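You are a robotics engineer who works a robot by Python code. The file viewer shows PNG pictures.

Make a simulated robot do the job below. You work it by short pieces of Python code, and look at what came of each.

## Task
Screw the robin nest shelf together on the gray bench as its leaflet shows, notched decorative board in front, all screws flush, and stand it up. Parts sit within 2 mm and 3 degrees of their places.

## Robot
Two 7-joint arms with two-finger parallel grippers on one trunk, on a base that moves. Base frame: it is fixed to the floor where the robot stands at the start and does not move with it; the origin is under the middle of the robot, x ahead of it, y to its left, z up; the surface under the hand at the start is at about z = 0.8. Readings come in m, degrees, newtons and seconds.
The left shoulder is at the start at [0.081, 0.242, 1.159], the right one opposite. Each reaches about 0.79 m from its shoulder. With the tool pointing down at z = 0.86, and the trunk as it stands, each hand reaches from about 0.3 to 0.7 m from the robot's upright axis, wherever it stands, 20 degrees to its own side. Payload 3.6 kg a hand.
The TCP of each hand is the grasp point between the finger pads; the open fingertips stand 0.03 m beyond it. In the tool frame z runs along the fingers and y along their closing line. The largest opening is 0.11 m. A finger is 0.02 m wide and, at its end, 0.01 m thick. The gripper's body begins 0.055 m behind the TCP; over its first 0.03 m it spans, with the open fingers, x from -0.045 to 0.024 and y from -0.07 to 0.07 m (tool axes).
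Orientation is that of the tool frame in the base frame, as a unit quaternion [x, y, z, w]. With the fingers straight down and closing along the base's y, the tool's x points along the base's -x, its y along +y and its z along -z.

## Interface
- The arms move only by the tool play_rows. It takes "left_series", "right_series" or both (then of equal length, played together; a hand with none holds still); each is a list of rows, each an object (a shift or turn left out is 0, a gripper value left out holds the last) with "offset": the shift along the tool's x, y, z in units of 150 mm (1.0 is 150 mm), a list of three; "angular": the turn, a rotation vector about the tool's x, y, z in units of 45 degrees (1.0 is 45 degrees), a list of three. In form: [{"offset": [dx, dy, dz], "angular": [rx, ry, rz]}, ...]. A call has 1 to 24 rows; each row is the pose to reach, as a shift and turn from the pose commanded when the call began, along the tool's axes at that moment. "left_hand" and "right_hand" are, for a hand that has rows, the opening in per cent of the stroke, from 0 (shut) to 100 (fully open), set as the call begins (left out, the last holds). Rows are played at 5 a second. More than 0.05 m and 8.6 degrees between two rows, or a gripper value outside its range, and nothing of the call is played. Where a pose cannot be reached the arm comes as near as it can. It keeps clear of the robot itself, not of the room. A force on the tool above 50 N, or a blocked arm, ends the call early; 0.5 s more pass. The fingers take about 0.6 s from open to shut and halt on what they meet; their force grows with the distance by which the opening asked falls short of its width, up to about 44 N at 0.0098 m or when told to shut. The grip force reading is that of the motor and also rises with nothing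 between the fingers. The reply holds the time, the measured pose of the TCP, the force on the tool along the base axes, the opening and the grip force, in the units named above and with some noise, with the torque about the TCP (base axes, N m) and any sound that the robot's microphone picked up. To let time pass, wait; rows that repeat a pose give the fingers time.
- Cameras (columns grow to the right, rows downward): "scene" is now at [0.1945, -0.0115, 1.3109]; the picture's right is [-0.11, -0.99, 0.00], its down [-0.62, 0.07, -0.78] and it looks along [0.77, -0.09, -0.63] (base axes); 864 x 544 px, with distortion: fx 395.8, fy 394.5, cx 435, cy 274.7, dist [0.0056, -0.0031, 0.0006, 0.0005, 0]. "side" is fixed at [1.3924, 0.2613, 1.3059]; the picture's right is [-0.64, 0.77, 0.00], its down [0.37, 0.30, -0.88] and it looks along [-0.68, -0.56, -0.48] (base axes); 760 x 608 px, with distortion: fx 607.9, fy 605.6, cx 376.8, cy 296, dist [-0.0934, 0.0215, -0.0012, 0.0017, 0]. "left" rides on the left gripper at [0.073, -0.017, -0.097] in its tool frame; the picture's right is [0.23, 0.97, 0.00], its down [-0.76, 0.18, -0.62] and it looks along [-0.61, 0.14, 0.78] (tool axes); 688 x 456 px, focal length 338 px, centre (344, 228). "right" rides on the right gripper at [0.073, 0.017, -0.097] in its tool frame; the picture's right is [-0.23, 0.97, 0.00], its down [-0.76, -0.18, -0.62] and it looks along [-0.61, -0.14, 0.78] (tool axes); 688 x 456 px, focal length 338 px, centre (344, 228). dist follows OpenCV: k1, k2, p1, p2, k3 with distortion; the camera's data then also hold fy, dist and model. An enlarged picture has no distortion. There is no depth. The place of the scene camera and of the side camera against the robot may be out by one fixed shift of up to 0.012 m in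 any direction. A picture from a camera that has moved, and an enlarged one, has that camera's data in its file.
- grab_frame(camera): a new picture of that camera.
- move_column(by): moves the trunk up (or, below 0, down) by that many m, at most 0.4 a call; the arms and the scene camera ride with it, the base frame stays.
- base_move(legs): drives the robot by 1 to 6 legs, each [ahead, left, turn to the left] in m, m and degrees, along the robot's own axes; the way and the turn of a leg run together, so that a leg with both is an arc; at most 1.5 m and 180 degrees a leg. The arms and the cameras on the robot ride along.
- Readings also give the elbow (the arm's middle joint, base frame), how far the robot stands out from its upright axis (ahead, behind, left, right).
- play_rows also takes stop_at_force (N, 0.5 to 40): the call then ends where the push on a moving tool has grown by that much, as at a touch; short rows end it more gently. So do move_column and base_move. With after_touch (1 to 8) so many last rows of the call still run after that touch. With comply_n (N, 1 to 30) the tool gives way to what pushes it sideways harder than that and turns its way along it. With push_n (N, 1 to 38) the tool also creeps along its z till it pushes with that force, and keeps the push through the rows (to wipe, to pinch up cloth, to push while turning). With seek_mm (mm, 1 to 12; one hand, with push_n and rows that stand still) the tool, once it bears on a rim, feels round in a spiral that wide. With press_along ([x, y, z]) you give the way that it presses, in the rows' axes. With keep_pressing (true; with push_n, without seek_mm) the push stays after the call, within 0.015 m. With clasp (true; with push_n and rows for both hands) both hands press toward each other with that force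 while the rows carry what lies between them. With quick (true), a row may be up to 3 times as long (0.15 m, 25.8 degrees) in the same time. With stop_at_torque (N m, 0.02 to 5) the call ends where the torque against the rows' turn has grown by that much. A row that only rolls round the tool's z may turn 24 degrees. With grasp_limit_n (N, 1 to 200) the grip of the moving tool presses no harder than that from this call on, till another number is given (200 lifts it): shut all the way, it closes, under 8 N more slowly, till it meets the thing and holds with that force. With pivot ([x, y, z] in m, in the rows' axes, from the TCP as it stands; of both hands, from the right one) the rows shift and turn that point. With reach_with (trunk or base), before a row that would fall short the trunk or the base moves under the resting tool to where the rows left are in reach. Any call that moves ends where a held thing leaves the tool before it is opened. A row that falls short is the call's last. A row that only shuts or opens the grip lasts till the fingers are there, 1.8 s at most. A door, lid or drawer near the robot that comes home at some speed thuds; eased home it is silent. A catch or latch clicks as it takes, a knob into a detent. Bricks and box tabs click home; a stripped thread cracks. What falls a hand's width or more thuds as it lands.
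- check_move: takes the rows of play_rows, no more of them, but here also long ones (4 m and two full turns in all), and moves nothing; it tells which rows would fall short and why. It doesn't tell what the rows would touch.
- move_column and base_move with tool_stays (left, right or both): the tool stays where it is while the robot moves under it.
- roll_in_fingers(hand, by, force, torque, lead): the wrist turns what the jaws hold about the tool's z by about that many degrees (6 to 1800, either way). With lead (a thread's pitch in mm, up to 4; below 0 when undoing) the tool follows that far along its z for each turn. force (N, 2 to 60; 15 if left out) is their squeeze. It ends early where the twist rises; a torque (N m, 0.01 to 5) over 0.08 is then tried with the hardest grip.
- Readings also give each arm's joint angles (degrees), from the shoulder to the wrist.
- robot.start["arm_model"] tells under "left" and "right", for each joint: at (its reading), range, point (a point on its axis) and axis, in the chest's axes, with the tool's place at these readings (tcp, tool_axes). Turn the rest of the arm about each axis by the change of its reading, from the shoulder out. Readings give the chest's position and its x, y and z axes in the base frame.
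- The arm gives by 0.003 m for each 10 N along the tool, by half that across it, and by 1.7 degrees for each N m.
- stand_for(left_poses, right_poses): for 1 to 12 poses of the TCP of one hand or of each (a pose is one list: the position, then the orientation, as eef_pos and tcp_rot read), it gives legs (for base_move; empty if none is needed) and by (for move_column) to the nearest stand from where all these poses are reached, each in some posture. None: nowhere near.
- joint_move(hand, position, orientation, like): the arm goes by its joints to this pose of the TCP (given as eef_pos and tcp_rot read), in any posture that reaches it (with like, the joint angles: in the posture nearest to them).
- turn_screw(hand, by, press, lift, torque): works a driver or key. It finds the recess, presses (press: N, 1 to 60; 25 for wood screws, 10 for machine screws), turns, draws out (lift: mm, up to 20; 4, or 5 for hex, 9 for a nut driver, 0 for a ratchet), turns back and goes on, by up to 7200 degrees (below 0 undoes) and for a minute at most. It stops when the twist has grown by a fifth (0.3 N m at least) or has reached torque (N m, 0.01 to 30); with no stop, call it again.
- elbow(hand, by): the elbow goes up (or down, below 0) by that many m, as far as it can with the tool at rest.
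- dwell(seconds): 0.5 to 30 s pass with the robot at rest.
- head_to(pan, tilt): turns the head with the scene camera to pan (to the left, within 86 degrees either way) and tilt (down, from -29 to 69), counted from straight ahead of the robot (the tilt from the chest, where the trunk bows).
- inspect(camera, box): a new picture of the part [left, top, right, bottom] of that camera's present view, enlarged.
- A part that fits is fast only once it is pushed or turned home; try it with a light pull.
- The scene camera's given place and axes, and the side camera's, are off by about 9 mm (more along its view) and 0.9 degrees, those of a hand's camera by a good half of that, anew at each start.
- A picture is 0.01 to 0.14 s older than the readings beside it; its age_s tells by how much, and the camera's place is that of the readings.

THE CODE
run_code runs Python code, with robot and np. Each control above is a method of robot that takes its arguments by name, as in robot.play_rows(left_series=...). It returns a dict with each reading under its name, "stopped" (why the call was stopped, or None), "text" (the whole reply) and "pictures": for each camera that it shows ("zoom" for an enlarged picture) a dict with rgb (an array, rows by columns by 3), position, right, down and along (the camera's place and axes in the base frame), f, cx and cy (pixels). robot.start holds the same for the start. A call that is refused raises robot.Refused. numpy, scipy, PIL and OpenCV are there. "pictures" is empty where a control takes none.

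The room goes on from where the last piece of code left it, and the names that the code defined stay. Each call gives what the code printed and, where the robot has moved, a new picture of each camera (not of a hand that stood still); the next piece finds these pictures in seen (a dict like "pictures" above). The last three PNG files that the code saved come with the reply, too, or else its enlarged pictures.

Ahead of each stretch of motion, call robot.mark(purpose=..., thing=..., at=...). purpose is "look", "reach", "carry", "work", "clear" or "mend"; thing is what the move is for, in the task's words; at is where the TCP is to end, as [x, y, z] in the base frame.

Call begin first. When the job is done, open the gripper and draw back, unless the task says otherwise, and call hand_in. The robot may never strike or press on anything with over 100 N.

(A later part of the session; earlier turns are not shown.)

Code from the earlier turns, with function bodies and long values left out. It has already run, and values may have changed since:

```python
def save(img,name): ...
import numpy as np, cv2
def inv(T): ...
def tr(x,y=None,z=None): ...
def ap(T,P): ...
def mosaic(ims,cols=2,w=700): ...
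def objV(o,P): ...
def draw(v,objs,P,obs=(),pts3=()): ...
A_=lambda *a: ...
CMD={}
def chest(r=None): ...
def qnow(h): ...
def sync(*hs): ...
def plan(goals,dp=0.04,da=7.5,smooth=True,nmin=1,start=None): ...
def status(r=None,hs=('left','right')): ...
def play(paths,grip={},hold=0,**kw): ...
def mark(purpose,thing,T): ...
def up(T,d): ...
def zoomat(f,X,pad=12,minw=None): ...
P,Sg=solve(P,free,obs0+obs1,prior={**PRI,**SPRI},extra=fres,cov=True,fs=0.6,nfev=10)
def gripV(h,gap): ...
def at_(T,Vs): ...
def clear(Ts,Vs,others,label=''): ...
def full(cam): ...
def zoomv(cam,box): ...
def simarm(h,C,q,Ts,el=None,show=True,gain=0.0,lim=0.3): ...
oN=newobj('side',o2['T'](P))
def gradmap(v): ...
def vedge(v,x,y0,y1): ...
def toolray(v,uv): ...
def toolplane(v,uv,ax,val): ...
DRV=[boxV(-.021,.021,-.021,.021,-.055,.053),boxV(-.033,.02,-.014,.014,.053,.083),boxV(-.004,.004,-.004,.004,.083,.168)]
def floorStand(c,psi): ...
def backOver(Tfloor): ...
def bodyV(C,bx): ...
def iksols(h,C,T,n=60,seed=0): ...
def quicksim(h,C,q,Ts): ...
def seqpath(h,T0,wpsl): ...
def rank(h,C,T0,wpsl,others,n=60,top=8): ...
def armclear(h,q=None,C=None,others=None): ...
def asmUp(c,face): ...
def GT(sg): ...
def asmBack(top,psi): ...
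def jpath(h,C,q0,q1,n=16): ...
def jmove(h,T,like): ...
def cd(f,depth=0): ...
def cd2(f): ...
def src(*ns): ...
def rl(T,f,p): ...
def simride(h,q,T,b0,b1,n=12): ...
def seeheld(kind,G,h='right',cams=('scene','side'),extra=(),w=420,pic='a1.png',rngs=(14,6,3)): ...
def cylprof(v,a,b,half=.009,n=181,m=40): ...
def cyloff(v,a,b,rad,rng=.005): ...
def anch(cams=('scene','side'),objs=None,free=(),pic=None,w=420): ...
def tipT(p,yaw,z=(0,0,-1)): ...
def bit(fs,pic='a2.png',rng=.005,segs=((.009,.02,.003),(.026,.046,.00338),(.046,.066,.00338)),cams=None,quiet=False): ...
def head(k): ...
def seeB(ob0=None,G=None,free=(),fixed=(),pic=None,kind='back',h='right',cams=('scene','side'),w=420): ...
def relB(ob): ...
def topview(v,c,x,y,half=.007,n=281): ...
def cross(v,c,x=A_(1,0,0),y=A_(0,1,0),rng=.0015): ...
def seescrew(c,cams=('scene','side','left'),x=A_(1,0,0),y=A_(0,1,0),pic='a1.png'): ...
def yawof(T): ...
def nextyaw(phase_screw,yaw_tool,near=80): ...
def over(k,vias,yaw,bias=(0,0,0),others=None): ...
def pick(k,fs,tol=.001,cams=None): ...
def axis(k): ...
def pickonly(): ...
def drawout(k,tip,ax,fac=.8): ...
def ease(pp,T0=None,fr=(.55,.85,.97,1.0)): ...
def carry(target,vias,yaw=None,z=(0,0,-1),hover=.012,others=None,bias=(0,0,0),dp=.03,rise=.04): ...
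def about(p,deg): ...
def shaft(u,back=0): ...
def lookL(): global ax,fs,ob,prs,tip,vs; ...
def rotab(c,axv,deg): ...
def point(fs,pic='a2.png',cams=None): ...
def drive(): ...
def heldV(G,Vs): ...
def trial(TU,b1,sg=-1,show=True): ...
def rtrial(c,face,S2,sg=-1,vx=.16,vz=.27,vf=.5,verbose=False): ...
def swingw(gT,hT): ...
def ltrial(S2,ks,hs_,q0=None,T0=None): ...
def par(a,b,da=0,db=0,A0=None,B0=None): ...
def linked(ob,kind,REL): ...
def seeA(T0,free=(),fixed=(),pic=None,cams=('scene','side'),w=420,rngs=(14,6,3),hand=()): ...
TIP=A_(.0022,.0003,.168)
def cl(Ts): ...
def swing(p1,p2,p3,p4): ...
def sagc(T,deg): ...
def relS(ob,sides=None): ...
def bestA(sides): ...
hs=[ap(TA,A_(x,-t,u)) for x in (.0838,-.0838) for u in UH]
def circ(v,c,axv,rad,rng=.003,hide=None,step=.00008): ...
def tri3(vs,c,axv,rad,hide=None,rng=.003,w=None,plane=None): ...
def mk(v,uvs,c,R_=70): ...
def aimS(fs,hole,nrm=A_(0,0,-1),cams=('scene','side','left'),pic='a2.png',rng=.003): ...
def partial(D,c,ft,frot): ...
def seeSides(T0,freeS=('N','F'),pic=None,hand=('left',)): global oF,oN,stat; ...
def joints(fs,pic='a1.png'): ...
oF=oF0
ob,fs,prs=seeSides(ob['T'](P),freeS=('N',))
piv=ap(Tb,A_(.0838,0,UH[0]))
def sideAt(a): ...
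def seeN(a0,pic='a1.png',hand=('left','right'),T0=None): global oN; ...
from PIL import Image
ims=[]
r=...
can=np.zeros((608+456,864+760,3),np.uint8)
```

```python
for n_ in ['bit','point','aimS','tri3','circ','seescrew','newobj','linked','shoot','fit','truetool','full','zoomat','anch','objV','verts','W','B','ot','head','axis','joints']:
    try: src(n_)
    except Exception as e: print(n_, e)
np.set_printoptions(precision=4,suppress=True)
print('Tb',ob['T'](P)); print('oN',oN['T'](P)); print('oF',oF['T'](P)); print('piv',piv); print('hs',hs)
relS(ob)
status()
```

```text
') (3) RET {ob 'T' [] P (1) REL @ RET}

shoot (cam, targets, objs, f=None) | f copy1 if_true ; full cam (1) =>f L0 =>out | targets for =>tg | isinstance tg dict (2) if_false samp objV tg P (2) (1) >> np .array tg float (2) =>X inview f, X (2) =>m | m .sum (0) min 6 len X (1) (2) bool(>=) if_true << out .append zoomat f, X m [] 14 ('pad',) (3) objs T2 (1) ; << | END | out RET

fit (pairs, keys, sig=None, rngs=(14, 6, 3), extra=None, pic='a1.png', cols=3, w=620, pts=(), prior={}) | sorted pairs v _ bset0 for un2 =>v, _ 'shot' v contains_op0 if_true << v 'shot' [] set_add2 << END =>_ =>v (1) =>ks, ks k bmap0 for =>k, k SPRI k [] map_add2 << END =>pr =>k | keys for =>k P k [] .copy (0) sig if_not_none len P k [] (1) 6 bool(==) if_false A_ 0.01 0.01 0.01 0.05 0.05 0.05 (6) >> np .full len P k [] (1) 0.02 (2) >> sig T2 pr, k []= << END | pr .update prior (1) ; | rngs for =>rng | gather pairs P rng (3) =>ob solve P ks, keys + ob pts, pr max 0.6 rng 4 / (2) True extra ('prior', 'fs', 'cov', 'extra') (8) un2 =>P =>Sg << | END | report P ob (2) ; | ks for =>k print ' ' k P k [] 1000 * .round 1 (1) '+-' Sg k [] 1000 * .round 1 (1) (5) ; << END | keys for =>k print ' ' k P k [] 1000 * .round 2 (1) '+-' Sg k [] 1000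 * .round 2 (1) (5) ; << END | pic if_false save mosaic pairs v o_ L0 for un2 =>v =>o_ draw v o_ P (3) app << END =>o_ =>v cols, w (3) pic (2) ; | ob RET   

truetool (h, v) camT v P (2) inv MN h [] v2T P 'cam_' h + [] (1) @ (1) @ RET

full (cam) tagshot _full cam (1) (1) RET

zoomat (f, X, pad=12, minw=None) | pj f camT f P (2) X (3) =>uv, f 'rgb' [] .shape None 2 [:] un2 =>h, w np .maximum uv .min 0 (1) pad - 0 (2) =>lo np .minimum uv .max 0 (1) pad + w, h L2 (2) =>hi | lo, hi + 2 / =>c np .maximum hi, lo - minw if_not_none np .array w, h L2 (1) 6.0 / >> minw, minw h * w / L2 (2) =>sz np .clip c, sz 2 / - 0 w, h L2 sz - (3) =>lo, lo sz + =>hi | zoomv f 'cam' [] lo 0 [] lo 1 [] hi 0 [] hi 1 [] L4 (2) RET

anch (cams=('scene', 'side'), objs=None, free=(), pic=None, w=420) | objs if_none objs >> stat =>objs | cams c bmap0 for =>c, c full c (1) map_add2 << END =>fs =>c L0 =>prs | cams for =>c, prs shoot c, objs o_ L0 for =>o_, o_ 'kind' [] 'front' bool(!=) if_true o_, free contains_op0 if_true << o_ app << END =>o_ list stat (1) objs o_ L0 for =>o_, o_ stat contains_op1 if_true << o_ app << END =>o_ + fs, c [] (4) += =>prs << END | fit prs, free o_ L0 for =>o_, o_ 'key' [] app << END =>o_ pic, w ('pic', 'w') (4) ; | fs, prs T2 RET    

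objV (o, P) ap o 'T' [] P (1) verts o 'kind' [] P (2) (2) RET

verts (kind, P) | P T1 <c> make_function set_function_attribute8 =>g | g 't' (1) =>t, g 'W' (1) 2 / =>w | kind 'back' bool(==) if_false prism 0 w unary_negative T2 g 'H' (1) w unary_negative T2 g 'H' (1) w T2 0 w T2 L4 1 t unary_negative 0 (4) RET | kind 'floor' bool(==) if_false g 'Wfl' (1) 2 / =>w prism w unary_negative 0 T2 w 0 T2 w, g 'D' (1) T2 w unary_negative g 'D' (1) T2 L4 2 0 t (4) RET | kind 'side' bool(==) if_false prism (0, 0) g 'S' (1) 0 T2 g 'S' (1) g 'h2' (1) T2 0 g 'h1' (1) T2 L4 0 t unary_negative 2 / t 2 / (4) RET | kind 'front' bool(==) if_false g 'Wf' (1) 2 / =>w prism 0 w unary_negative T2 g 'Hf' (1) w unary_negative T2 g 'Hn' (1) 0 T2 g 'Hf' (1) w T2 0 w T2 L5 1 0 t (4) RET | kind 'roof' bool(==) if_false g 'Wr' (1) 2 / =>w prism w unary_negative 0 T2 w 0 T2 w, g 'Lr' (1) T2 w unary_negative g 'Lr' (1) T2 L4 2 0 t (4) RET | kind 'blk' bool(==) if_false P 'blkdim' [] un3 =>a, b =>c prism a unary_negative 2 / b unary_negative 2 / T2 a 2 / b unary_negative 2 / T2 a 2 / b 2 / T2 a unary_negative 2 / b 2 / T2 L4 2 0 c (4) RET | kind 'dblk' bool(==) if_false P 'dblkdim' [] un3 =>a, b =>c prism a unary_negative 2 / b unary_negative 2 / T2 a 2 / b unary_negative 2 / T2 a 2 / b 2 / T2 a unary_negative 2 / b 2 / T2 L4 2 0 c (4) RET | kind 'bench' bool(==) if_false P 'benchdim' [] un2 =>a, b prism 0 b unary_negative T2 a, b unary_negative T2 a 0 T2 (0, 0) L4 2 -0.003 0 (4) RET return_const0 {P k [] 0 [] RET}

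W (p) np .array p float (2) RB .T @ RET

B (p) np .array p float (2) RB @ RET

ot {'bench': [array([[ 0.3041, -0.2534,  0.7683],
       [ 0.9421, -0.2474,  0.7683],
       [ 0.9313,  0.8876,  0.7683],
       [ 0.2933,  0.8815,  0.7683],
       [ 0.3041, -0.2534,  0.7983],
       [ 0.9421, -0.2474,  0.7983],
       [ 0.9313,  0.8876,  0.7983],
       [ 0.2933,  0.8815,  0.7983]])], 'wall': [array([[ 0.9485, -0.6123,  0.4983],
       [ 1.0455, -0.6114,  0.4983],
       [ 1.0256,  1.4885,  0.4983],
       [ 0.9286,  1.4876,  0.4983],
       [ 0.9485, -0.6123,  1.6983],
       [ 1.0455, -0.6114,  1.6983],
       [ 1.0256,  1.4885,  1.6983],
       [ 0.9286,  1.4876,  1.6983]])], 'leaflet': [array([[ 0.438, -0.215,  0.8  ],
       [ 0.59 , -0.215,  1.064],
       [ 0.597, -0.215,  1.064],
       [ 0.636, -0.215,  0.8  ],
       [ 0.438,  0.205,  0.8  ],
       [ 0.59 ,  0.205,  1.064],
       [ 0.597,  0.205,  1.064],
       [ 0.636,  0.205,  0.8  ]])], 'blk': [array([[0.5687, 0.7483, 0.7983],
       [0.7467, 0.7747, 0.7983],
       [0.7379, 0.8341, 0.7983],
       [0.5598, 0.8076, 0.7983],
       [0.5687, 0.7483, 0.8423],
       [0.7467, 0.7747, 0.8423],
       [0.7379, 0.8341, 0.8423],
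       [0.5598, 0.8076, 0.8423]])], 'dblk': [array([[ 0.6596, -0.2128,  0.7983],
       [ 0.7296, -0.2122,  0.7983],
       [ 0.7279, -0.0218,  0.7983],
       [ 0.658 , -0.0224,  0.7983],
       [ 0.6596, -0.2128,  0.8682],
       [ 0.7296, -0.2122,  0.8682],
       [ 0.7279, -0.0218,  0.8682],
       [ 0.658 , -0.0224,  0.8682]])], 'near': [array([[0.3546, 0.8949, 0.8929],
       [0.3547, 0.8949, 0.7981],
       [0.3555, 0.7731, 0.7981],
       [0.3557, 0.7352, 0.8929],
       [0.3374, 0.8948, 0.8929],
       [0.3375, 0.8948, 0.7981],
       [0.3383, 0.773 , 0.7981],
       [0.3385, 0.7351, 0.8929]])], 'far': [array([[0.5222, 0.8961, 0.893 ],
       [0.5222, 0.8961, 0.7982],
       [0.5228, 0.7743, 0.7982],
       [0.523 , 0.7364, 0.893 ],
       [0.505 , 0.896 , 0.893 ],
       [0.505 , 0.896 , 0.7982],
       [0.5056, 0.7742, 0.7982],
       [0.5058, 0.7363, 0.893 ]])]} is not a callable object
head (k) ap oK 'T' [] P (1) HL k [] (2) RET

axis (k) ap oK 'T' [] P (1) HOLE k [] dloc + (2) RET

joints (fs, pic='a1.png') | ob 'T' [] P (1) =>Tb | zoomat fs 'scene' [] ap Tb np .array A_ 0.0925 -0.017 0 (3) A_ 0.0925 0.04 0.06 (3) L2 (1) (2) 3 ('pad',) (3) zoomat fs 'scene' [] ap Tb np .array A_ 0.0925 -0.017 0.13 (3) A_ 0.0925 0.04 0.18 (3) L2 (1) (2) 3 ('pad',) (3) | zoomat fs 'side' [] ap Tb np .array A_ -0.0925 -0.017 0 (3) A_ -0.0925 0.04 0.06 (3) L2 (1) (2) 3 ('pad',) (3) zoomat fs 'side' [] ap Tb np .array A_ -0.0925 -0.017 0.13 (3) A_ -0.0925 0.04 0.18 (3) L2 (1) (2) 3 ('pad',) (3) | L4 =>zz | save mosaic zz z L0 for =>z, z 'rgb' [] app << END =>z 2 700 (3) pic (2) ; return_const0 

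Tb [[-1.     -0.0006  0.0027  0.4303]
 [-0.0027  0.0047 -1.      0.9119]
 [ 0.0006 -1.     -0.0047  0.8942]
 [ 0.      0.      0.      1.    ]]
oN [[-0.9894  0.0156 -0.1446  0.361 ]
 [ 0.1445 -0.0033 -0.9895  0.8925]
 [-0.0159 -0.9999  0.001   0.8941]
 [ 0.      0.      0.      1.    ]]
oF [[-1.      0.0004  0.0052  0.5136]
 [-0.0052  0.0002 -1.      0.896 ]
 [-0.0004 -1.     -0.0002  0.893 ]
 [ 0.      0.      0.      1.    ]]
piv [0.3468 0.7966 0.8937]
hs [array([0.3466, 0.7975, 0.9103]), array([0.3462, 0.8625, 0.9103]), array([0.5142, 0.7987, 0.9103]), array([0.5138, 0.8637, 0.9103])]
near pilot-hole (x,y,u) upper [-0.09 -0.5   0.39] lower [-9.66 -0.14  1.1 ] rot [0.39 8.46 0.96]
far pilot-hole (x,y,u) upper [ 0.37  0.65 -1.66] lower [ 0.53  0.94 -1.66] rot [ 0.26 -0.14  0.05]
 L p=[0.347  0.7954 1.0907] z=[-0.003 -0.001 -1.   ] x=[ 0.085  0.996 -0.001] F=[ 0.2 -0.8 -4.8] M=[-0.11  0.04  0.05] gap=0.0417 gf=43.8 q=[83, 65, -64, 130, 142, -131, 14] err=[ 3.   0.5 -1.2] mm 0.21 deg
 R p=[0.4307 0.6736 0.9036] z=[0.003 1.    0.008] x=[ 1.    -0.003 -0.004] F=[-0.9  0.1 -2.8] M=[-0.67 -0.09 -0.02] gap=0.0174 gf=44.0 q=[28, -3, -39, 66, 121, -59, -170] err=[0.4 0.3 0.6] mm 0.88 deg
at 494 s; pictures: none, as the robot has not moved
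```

```python
for n_ in ['tipT','yawof','ease','par','about','rotab','partial','go','play','plan','grip','ride','jmove','hd','ori','up','back_','dT']:
    try: src(n_)
    except Exception as e: print(n_, e)
```

```text
tipT (p, yaw, z=(0, 0, -1)) | ori z hd yaw (1) (2) =>R mkT np .array p (1) R TIP @ - R (2) RET

yawof (T) float np .degrees np .arctan2 T (1, 0) [] T (0, 0) [] (2) (1) (1) RET

ease (pp, T0=None, fr=(0.55, 0.85, 0.97, 1.0)) | len pp (1) 1 bool(>) if_false pp -2 [] >> T0 =>a | list pp None -1 [:] (1) fr f L0 for =>f lerpT a, pp -1 [] f (3) app << END =>f + RET 

par (a, b, da=0, db=0, A0=None, B0=None) | A0 if_not_none CMD 'left' [] >> A0 L1 da * list a (1) + =>a, B0 if_not_none CMD 'right' [] >> B0 L1 db * list b (1) + =>b max len a (1) len b (1) (2) =>n | a, a -1 [] L1 n len a (1) - * + b, b -1 [] L1 n len b (1) - * + T2 RET

about (p, deg) tr p (1) ro Rz deg (1) (1) @ tr np .array p (1) unary_negative (1) @ RET

rotab (c, axv, deg) tr c (1) ro rv np .radians deg (1) np .array axv (1) * (1) (1) @ tr np .array c (1) unary_negative (1) @ RET

partial (D, c, ft, frot) | np .array c (1) =>c ap D, c (2) c - =>dp logR D :3 :3 T2 [] (1) =>r_ | tr c, dp ft * + (1) ro rv r_, frot * (1) (1) @ tr c unary_negative (1) @ RET

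go (goals, grip={}, dp=0.04, da=7.5, smooth=True, nmin=1, hold=0, **kw) play plan goals, dp da, smooth nmin (5) grip, hold T3 bmap0 kw dict_merge1 (1) RET

play (paths, grip={}, hold=0, **kw) | paths .items (0) h p bmap0 for un2 =>h, p h list p (1) p -1 [] L1 hold * + map_add2 << END =>paths =>h =>p len next iter paths .values (0) (1) (1) (1) =>n int np .ceil n 24 / (1) (1) =>k np .linspace 0 n, k 1 + (3) .round (0) .astype int (1) =>cuts | zip cuts, cuts 1 None [:] (2) for un2 =>a, b | paths .items (0) h p bmap0 for un2 =>h, p h '_series' + rows CMD h [] p, a b [:] (2) map_add2 << END =>args =>h =>p | a 0 bool(==) if_false args .update grip .items (0) h g bmap0 for un2 =>h, g h '_hand' + float g (1) map_add2 << END =>g =>h (1) ; | took robot .play_rows () bmap0 args dict_merge1 kw dict_merge1 (1) (1) =>r | paths .items (0) for un2 =>h, p p, b 1 - [] CMD h []= << END | r 'stopped' [] if_true 'push_n' kw contains_op0 if_true 'comply_n' kw contains_op0 if_true << | sync paths (0) ; | r 'stopped' [] if_true << ; | r RET | END | r RET   

plan (goals, dp=0.04, da=7.5, smooth=True, nmin=1, start=None) | start copy1 if_true ; CMD =>start, goals .items (0) h w bmap0 for un2 =>h, w h dense start, h [] isinstance w list (2) if_false w >> w L1 dp, da smooth (5) map_add2 << END =>D =>h =>w | max int np .ceil max <c> make_function D .values (0) (0) (1) 1e-06 - (1) (1) nmin (2) =>n np .arange 1 n 1 + (2) n / =>f | n 4 bool(>=) if_false f =>f | D .items (0) h d bmap0 for un2 =>h, d h, d 0 [] f (1) map_add2 << END =>d =>h RET   {| return_generator ; .0 for =>d, d 1 [] yield_value0 ; << END return_const1 | (3) reraise1}

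grip (h, gap, n=1, **kw) play h CMD h [] L1 n * bmap1 h pct gap (1) bmap1 T2 bmap0 kw dict_merge1 (1) RET

ride (fn, **kw) | CMD h bmap0 for =>h, h meas h (1) map_add2 << END =>m0 =>h took fn () bmap0 kw dict_merge1 (1) (1) =>r | CMD for =>h meas h (1) inv m0, h [] (1) @ CMD h [] @ CMD h []= << END | r RET 

jmove (h, T, like) | p7 T (1) =>p took robot .joint_move h, p None 3 [:] p 3 None [:] like x L0 for =>x float x (1) app << END =>x ('hand', 'position', 'orientation', 'like') (4) (1) =>r, T .copy (0) CMD h []= r RET 

hd (yaw) np .array np .cos np .radians yaw (1) (1) np .sin np .radians yaw (1) (1) 0 L3 (1) RET

ori (z, x) | np .array z float (2) =>z, z np .linalg .norm z (1) /= =>z np .array x float (2) =>x, x z, x z @ * -= =>x, x np .linalg .norm x (1) /= =>x np .c_ x np .cross z, x (2) z T3 [] RET

up (T, d) tr 0 0 d (3) T @ RET

back_ (T, d) T tr 0 0 d unary_negative (3) @ RET

dT (A, Bm) 'dp ' A :3 3 T2 [] Bm :3 3 T2 [] - 1000 * .round 2 (1) convert_value1 format_simple ' mm, dr ' np .degrees logR A :3 :3 T2 [] Bm :3 :3 T2 [] .T @ (1) (1) .round 2 (1) convert_value1 format_simple ' deg' bstring5 RET
at 494 s; pictures: none, as the robot has not moved
```

```python
for n_ in ['bit','point','aimS','tri3','seescrew','newobj']:
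    try: src(n_)
    except Exception as e: print(n_, e)
f=full('scene'); Tb=ob['T'](P)
zs=[zoomat(f,ap(Tb,np.array([[0.0925,-0.04,-0.01],[0.11,0.10,0.20],[0.07,-0.04,0.2],[0.09,0.17,0]])),pad=5)]
f2=full('left'); zs.append(zoomv('left',[260,0,440,140]))
f3=full('right'); zs.append(zoomv('right',[330,80,560,300]))
f4=full('side'); zs.append(zoomv('side',[640,380,760,500]))
save(mosaic([z['rgb'] for z in zs],2,800),'a1.png')
```

```text
bit (fs, pic='a2.png', rng=0.005, segs=((0.009, 0.02, 0.003), (0.026, 0.046, 0.00338), (0.046, 0.066, 0.00338)), cams=None, quiet=False) | meas 'left' (1) =>TL L0 =>A L0 =>bb L0 =>vs, TL :3 0 T2 [] TL :3 1 T2 [] =>y, x | fs .items (0) for un2 =>c, f | cams if_false c, cams contains_op1 if_false << | zoomat f np .array ap TL TIP L0 (0, 0, 0.045) ext + (2) ap TL TIP L0 (0, 0, 0.07) ext - (2) L2 (1) (2) =>v, vs .append v (1) ; | cyloff v ap TL TIP L0 (0, 0, 0.026) ext - (2) ap TL TIP L0 (0, 0, 0.06) ext - (2) 0.00338 rng (5) un3 =>o0 =>nr =>q L0 =>out | segs for un3 =>lo =>hi =>rad | cyloff v ap TL TIP 0 0 lo L3 - (2) o0 nr * + ap TL TIP 0 0 hi L3 - (2) o0 nr * + rad 0.0012 (5) un3 =>o_ =>n2 =>q o_ o0 += =>o_ lo hi + 2 / =>s | 8333.333333333334 =>wq | A .append np .array nr x @ nr y @ s nr * x @ s nr * y @ L4 (1) wq * (1) ; bb .append o_ wq * (1) ; out .append round o_ 1000.0 * 2 (2) (1) ; << | END | quiet if_false << print '  bit' c out 'q %.1f' q % nr .round 2 (1) (5) ; << | END | A L0 (333.3333333333333, 0, 0, 0) ext L0 (0, 333.3333333333333, 0, 0) ext L0 (0, 0, 100.0, 0) ext L0 (0, 0, 0, 100.0) ext L4 += =>A, bb 0 L1 4 * += =>bb | np .linalg .lstsq np .array A (1) np .array bb (1) None ('rcond',) (3) 0 [] =>d | ap TL TIP (2) d 0 [] x * + d 1 [] y * + =>tip TL :3 2 T2 [] d 2 [] x * - d 3 [] y * - =>ax | print '  tip' tip .round 4 (1) 'vs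 cmd' tip ap CMD 'left' [] TIP (2) - 1000.0 * .round 2 (1) 'axis' ax .round 3 (1) (6) ; | pic if_false save mosaic vs v L0 for =>v draw v L0 P np .array tip tip 0.05 ax * - L2 (1) ('pts3',) (4) app << END =>v len vs (1) 700 (3) pic (2) ; | tip ax vs T3 RET 

point (fs, pic='a2.png', cams=None) | bit fs None cams True ('pic', 'cams', 'quiet') (4) un3 =>tip, ax =>vs | meas 'left' (1) =>TL 0.6 ax * 0.4 TL :3 2 T2 [] * + =>ax L0 =>qs | vs for =>v | cyloff v, tip 0.018 ax * + tip 0.031 ax * + 0.0017 0.002 (5) un3 =>o_, nr =>q, qs .append '%s %.2f q%.1f' v 'cam' [] o_ 1000.0 * q T3 % (1) ; << | END | print '  screw' qs (2) ; | tip SL ax * + =>pt | pic if_false save mosaic vs v L0 for =>v draw v L0 P np .array tip, pt L2 (1) ('pts3',) (4) app << END =>v len vs (1) 700 (3) pic (2) ; | pt, tip ax, vs T4 RET 

aimS (fs, hole, nrm=array([ 0.,  0., -1.]), cams=('scene', 'side', 'left'), pic='a2.png', rng=0.003) | meas 'left' (1) =>TL bit fs None True cams c L0 for =>c, c fs contains_op0 if_true << c app << END =>c ('pic', 'quiet', 'cams') (4) un3 =>tip, ax =>vs 0.6 ax * 0.4 TL :3 2 T2 [] 0.015 TL :3 0 T2 [] * + * + =>ax, ax np .linalg .norm ax (1) /= =>ax | tip 0.0026 ax * - =>hc | 'left' cams contains_op0 if_false vs zoomat full 'left' (1) np .array hc, hole L2 (1) (2) L1 + =>vs | tri3 vs, hc ax RH 0.0034 rng ('hide', 'rng') (6) un4 =>H, q1 =>r1, u1 tri3 vs, hole nrm RC 0.002 0.5 ('rng', 'plane') (6) un4 =>O_ =>q2 =>r2 =>u2 | H SL 0.0026 + ax * + =>pt | print '  head' q1, r1 'vs shaft' H, hc - 1000.0 * .round 2 (1) '\n  hole' q2 r2 'vs model' O_ hole - 1000.0 * .round 2 (1) (10) ; | pic if_false save np .hstack zip vs, u1 u2 (3) v a b L0 for un3 =>v =>a =>b mk v a b L2 H O_ + 2 / 100 (4) app << END =>b =>a =>v (1) pic (2) ; | pt O_ H, ax T4 RET  

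tri3 (vs, c, axv, rad, hide=None, rng=0.003, w=None, plane=None) | L0 =>A L0 =>b L0 =>qs L0 =>uvs | vs for =>v | circ v, c axv, rad rng, hide (6) un4 un2 =>a, oa un2 =>e =>oe =>q =>uv v 'cam' [] ('left', 'right') contains_op0 if_false 0.4 >> 1 =>ww | A, a ww * e ww * L2 += =>A, b oa ww * oe ww * L2 += =>b, qs .append '%s %.1f' v 'cam' [] None 2 [:] q T2 % (1) ; uvs .append uv (1) ; << | END | plane if_none A .append np .array axv (1) plane * (1) ; b .append 0 (1) ; | np .linalg .lstsq np .array A (1) np .array b (1) 0.02 ('rcond',) (3) 0 [] =>d | c d + qs np .array A (1) d @ b - 1000.0 * .round 2 (1) uvs T4 RET

seescrew (c, cams=('scene', 'side', 'left'), x=array([1., 0., 0.]), y=array([0., 1., 0.]), pic='a1.png') | L0 =>ims bmap0 =>res | cams for =>cam | full cam (1) =>f zoomat f np .array c L1 (1) 10 ('pad',) (3) =>v cross v, c x, y (4) un2 =>b, im b, res cam []= | print ' ' cam 'score %.1f phase %.1f off %.2f %.2f' b 0 [] b 1 [] b 2 [] 1000.0 * b 3 [] 1000.0 * T4 % (3) ; ims, im L1 += =>ims | pj v camT v P (2) c None [] (3) 0 [] .astype int (1) =>uv, v 'rgb' [] max uv 1 [] 50 - 0 (2) uv 1 [] 50 + bslice2 max uv 0 [] 50 - 0 (2) uv 0 [] 50 + bslice2 T2 [] =>cr | ims cv2 .resize cr (281, 281) cv2 .INTER_CUBIC ('interpolation',) (3) L1 += =>ims << | END | pic if_false save np .hstack ims (1) pic (2) ; | res RET

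newobj (kind, T0) | NOBJ 0 copy2 copy2 [] 1 += []= '%s_%d' kind NOBJ 0 [] T2 % =>key np .zeros 6 (1) P key []= ap T0 verts kind P (2) .mean 0 (1) (2) =>c | dict kind key T0 T0 c key T3 <c> make_function set_function_attribute8 ('kind', 'key', 'T0', 'T') (4) RET {tr c P key [] None 3 [:] + (1) ro rv P key [] 3 None [:] (1) (1) @ tr c unary_negative (1) @ T0 @ RET}
at 494 s; pictures: a1.png
```

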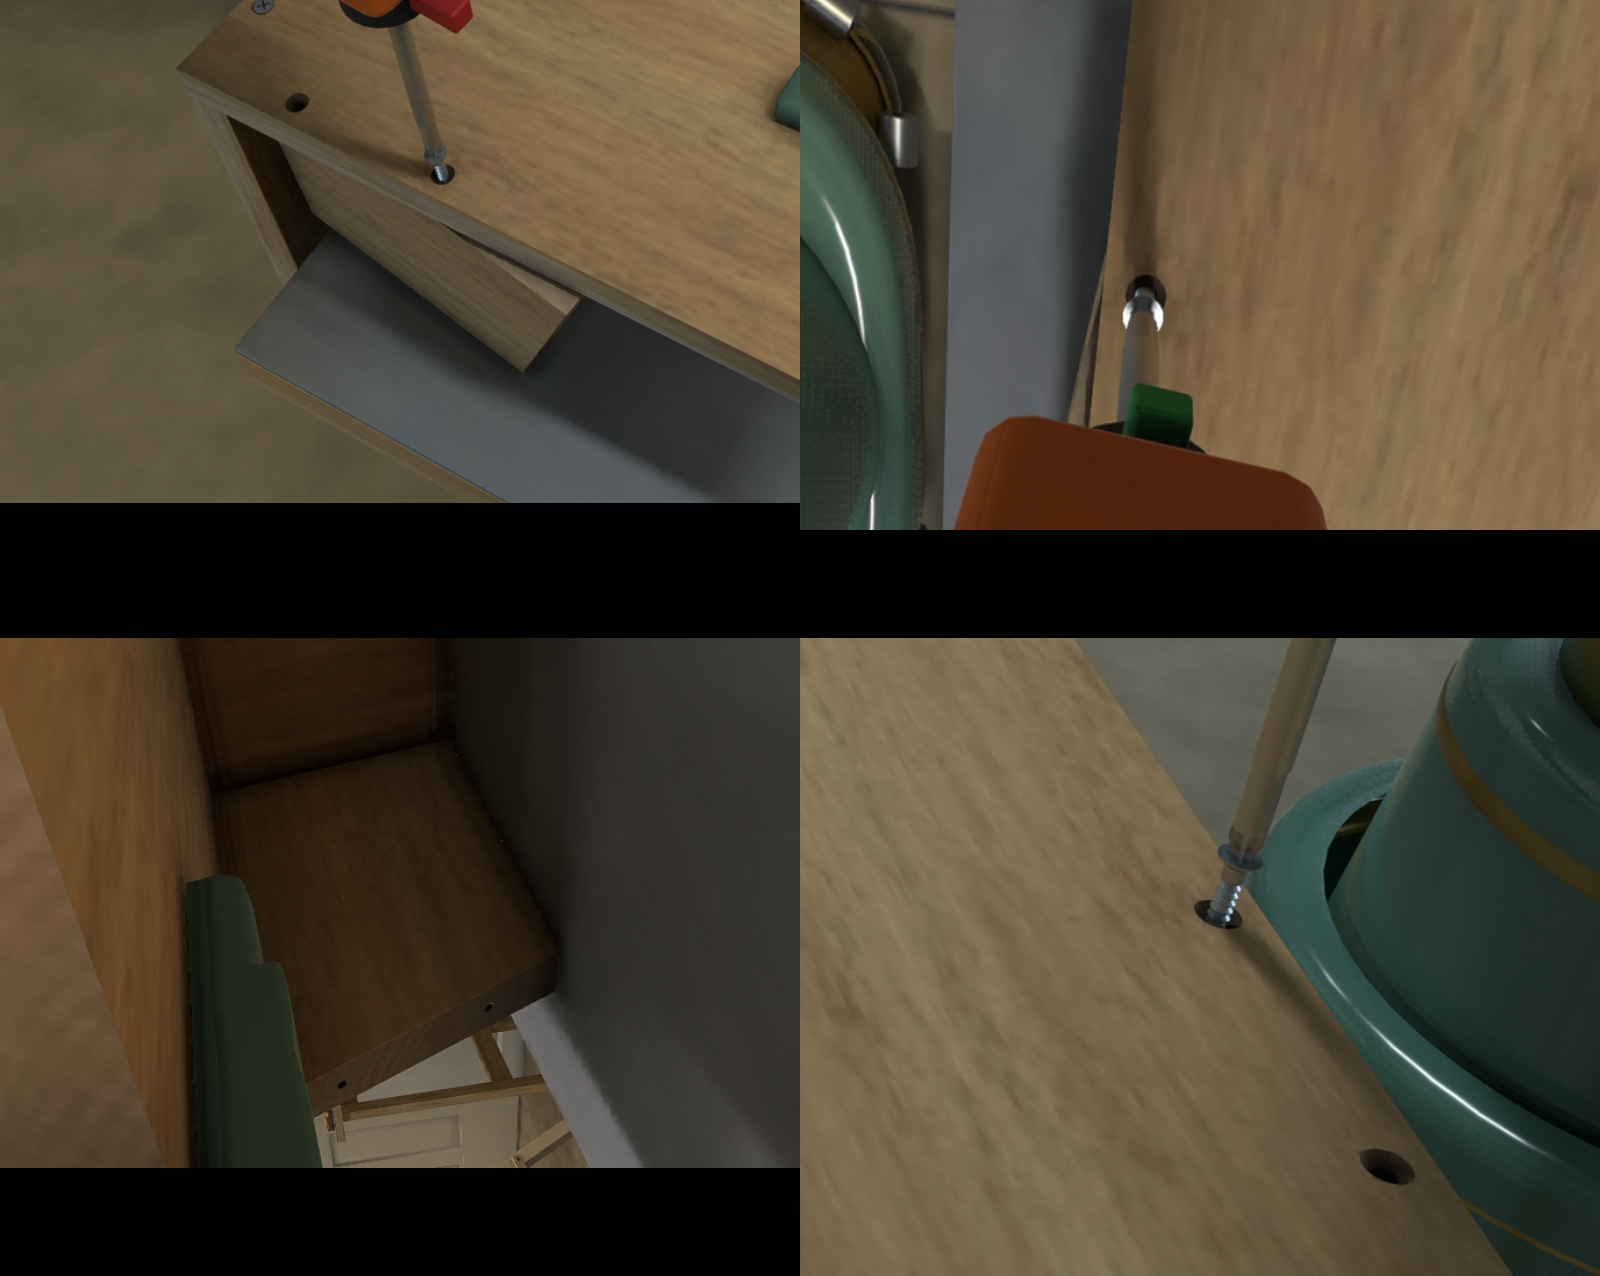

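```python
sync('left')
Tb=ob['T'](P); L0=CMD['left']; y0=yawof(L0); tip0=ap(L0,TIP); print(tip0,y0)
uP=0.163
pflush=ap(Tb,A_(0.09255+0.0034,0.035,uP)); print(pflush)
pout=pflush+A_(-0.016,0,0)
w=[up(L0,0.012),tipT(A_(tip0[0]-0.010,tip0[1]-0.015,tip0[2]+0.018),y0),tipT(A_(pout[0]-0.002,pout[1]+0.006,0.925),y0),tipT(A_(pout[0],pout[1],0.89),y0),tipT(pout,y0)]
pp=plan({'left':w},dp=0.02)['left']; pp=ease(pp)
simarm('left',chest(),qnow('left'),pp+[tipT(pflush,y0)])
print(len(pp),[ap(T,TIP).round(3).tolist() for T in pp])
clear(pp,gripV('left',0.042)+DRV,{'back':[objV(ob,P)],'near':[objV(oN,P)],'R':at_(CMD['right'],gripV('right',0.017))})
print([ (V.min(0).round(3),V.max(0).round(3)) for V in DRV])
```

```text
[0.347  0.7974 0.9227] 85.1403980783096
[0.3348 0.7488 0.8585]
L err 0.000 end [80, 59, -75, 134, 125, -118, 16] min [80, 59, -76, 130, 125, -132, 16] max [92, 65, -67, 138, 146, -118, 22] elbow [0.21 1.01 1.19] wrist [0.33 0.75 1.22]
10 [[0.344, 0.792, 0.939], [0.333, 0.777, 0.94], [0.321, 0.762, 0.933], [0.317, 0.752, 0.917], [0.319, 0.749, 0.898], [0.319, 0.749, 0.878], [0.319, 0.749, 0.867], [0.319, 0.749, 0.861], [0.319, 0.749, 0.859], [0.319, 0.749, 0.858]]
clear  10 {'back': '16@7', 'near': '8@7', 'R': '94@9'}
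[(array([-0.021, -0.021, -0.055]), array([0.021, 0.021, 0.053])), (array([-0.033, -0.014,  0.053]), array([0.02 , 0.014, 0.083])), (array([-0.004, -0.004,  0.083]), array([0.004, 0.004, 0.168]))]
at 494 s; pictures: none, as the robot has not moved
```

```python
pp=[up(L0,0.005),up(L0,0.012)]+pp
mark('mend','left side board',tipT(pflush,y0))
play({'left':pp}); status()
fs={c:full(c) for c in ['scene','side']}
tip,ax,vs=bit(fs,cams=['scene'])
```

```text
L p=[0.3186 0.7457 1.0275] z=[-0.002  0.001 -1.   ] x=[0.085 0.996 0.001] F=[ 0.8  0.2 -2.9] M=[ 0.01  0.01 -0.04] gap=0.0417 gf=43.6 q=[72, 59, -67, 138, 127, -125, 22] err=[ 0.3 -1.   1. ] mm 0.11 deg
 R p=[0.4308 0.6736 0.9034] z=[0.001 1.    0.007] x=[ 1.    -0.001 -0.002] F=[-0.1  0.7 -2.5] M=[-0.63 -0.08 -0.02] gap=0.0174 gf=44.1 q=[28, -4, -39, 66, 121, -59, -170] err=[0.5 0.2 0.4] mm 0.78 deg
  bit scene [np.float64(-0.5), np.float64(-0.78), np.float64(-1.1)] q 1.9 [-0.75  0.66  0.  ]
  tip [0.3191 0.7477 0.8595] vs cmd [ 0.28 -1.12  1.  ] axis [-0.011  0.009 -1.   ]
at 497 s; pictures: scene, left, side, a2.png
```

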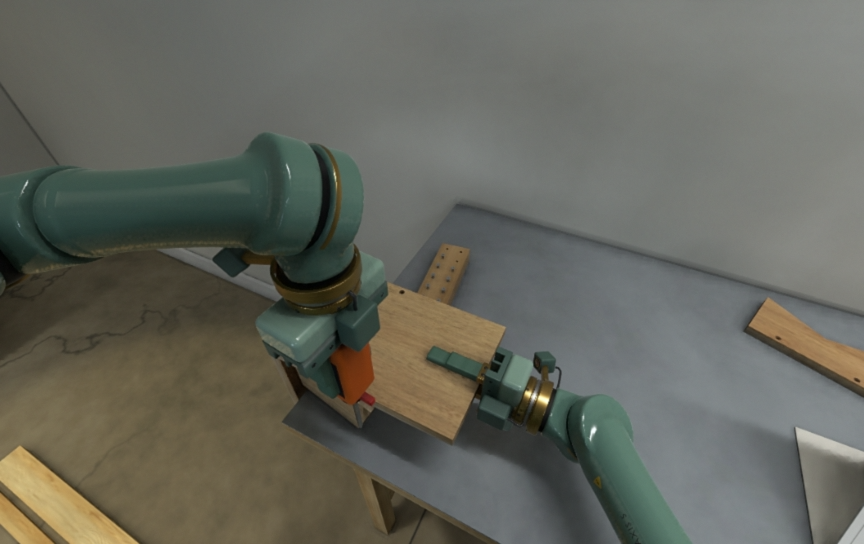

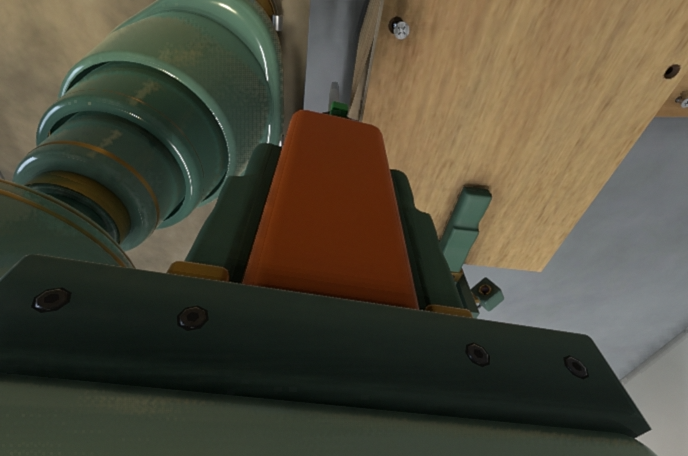

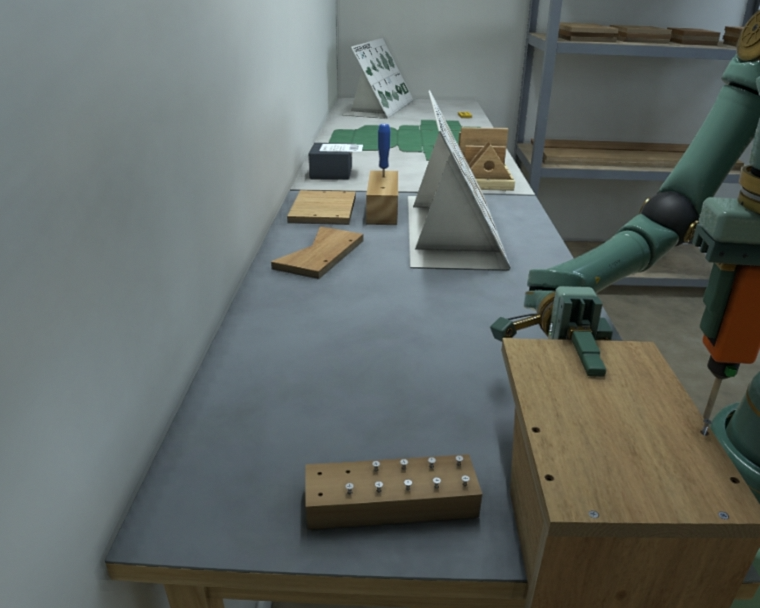

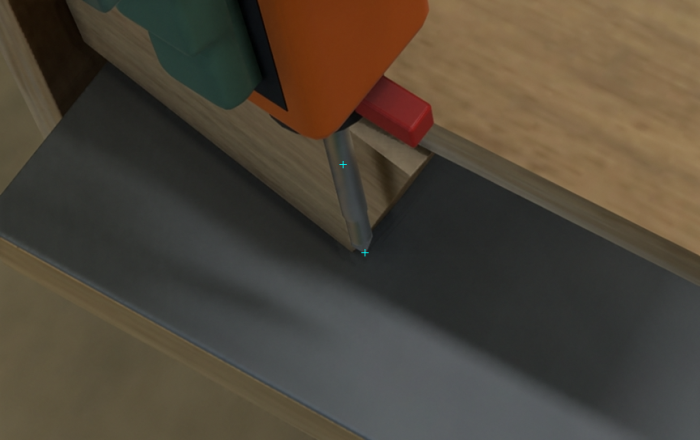

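```python
L0=CMD['left']
ds=[0.003,0.006,0.008,0.010,0.0115,0.013,0.014,0.015,0.0158,0.0165,0.0165,0.0165]
pp=[tr(d,0,0)@L0 for d in ds]
mark('mend','left side board',pp[-1])
r=play({'left':pp},stop_at_force=6); status()
ob,fs,prs=seeN(0,T0=partial(sideAt(0)@inv(oN['T'](P)),piv,1,0.85)@oN['T'](P),hand=('right',)); relS(ob)
```

```text
> left_mean force: [-0.68, 0.43, -3.16]
  > right_mean force: [0.35, -0.01, -2.65]
 L p=[0.3344 0.7455 1.0269] z=[ 0.001  0.004 -1.   ] x=[0.087 0.996 0.004] F=[-0.  -0.7 -3.7] M=[ 0.02  0.11 -0.06] gap=0.0417 gf=44.0 q=[72, 57, -67, 134, 127, -126, 21] err=[-0.4 -1.2  0.4] mm 0.25 deg
 R p=[0.4308 0.6736 0.9034] z=[0.001 1.    0.007] x=[ 1.    -0.001 -0.002] F=[ 0.7 -0.2 -2.3] M=[-0.64 -0.09 -0.04] gap=0.0174 gf=44.6 q=[28, -4, -39, 66, 121, -59, -170] err=[0.5 0.2 0.4] mm 0.78 deg
sc:295/0.20 sc:202/0.12 sc:412/0.11 sc:298/0.13 si:346/0.17 si:247/0.13 si:387/0.14 si:339/0.22 ri:200/0.25 ri:114/0.19 ri:101/0.38
  shot110_scene [-0.4  0.7 -0.3  0.6  0.6 -0.1] +- [0.3 0.3 0.1 0.4 0.4 0.4]
  shot111_right [-1.5 -3.2  4.2 -9.9  9.9  3. ] +- [0.2 0.4 0.3 1.5 0.6 0.7]
  back_75 [ 0.38  0.04 -0.06  0.66  0.14 -1.58] +- [0.03 0.05 0.06 0.25 0.26 0.19]
  side_74 [-0.6  -0.52  0.49 -1.87  5.21 17.86] +- [0.07 0.1  0.12 0.94 0.98 0.68]
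  blk0 [653.54 790.74 143.97] +- [0.02 0.04 0.49]
near pilot-hole (x,y,u) upper [ 0.31 -0.18  0.61] lower [0.13 0.05 0.61] rot [ 0.21  0.16 -0.15]
far pilot-hole (x,y,u) upper [ 0.79  0.59 -1.75] lower [ 1.06  0.93 -1.75] rot [ 0.3  -0.23  0.06]
at 499 s; pictures: scene, left, side, a1.png
```

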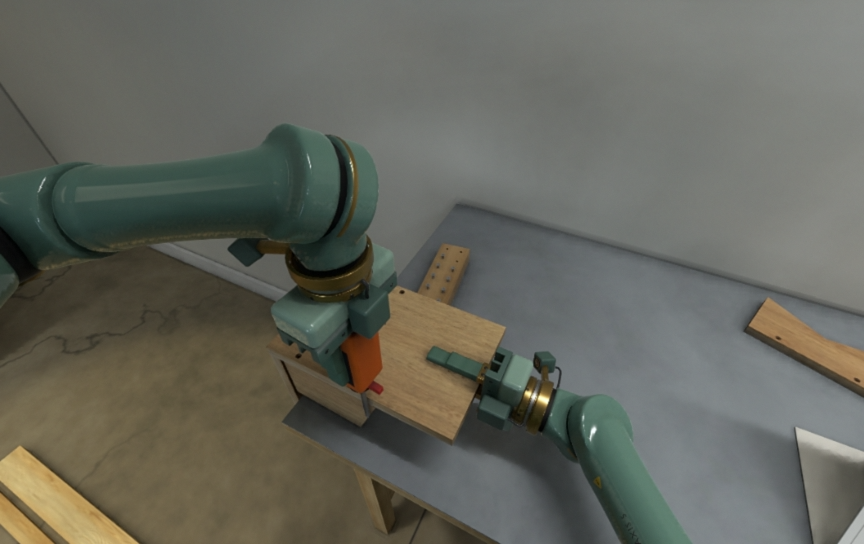

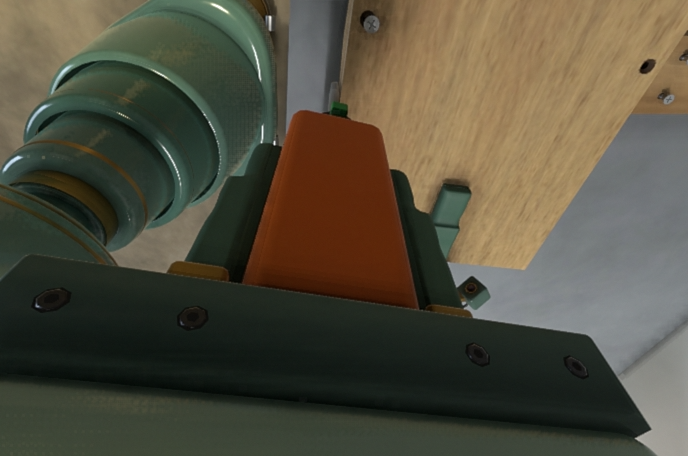

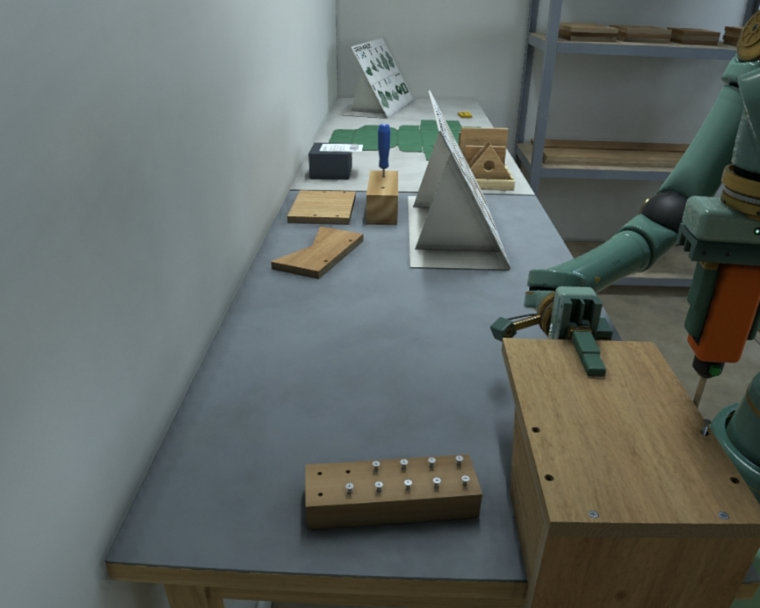

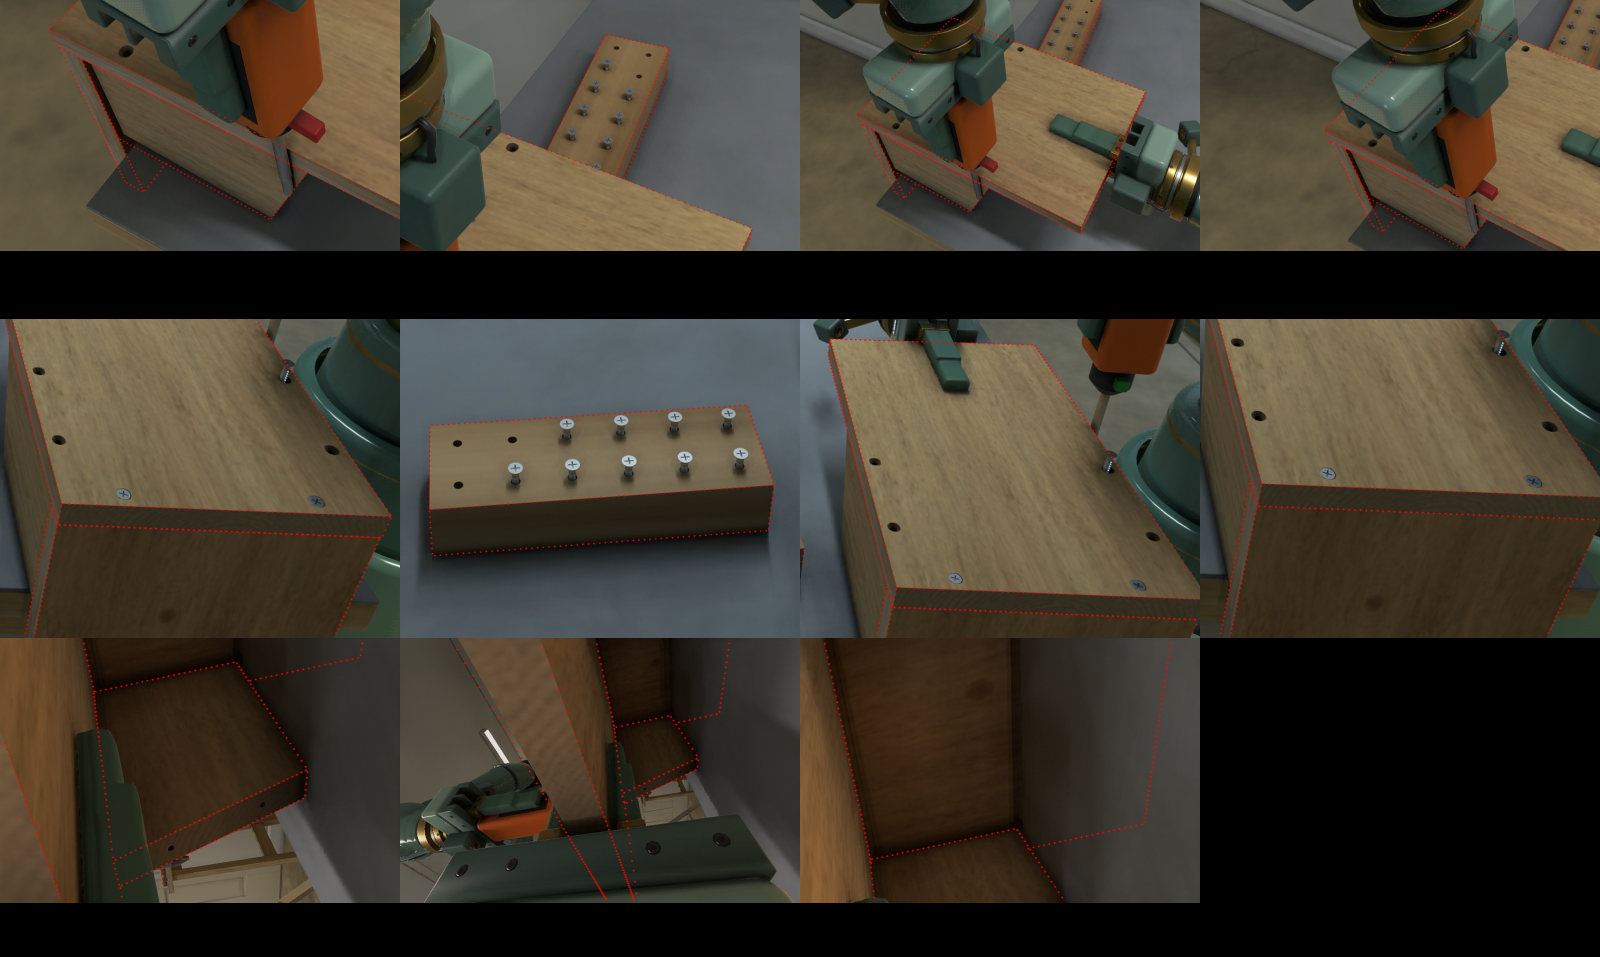

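```python
Tb=ob['T'](P)
f=fs['scene']
z1=zoomat(f,ap(Tb,np.array([A_(0.0925,-0.017,0),A_(0.0925,0.1,0.06)])),pad=3)
z2=zoomat(f,ap(Tb,np.array([A_(0.0925,-0.017,0.13),A_(0.0925,0.1,0.18)])),pad=3)
fl=full('left')
z3=zoomv('left',[290,0,420,110])
fr=full('right')
z4=zoomat(fr,ap(Tb,np.array([A_(0.075,0,0.017),A_(0.075,0.1,0.017)])),pad=8)
save(mosaic([z['rgb'] for z in (z1,z2,z3,z4)],2,800),'a1.png')
save(mosaic([draw(z,[oN,ob],P) for z in (z1,z2)],2,800),'a2.png')
```

```text
at 499 s; pictures: a1.png, a2.png
```

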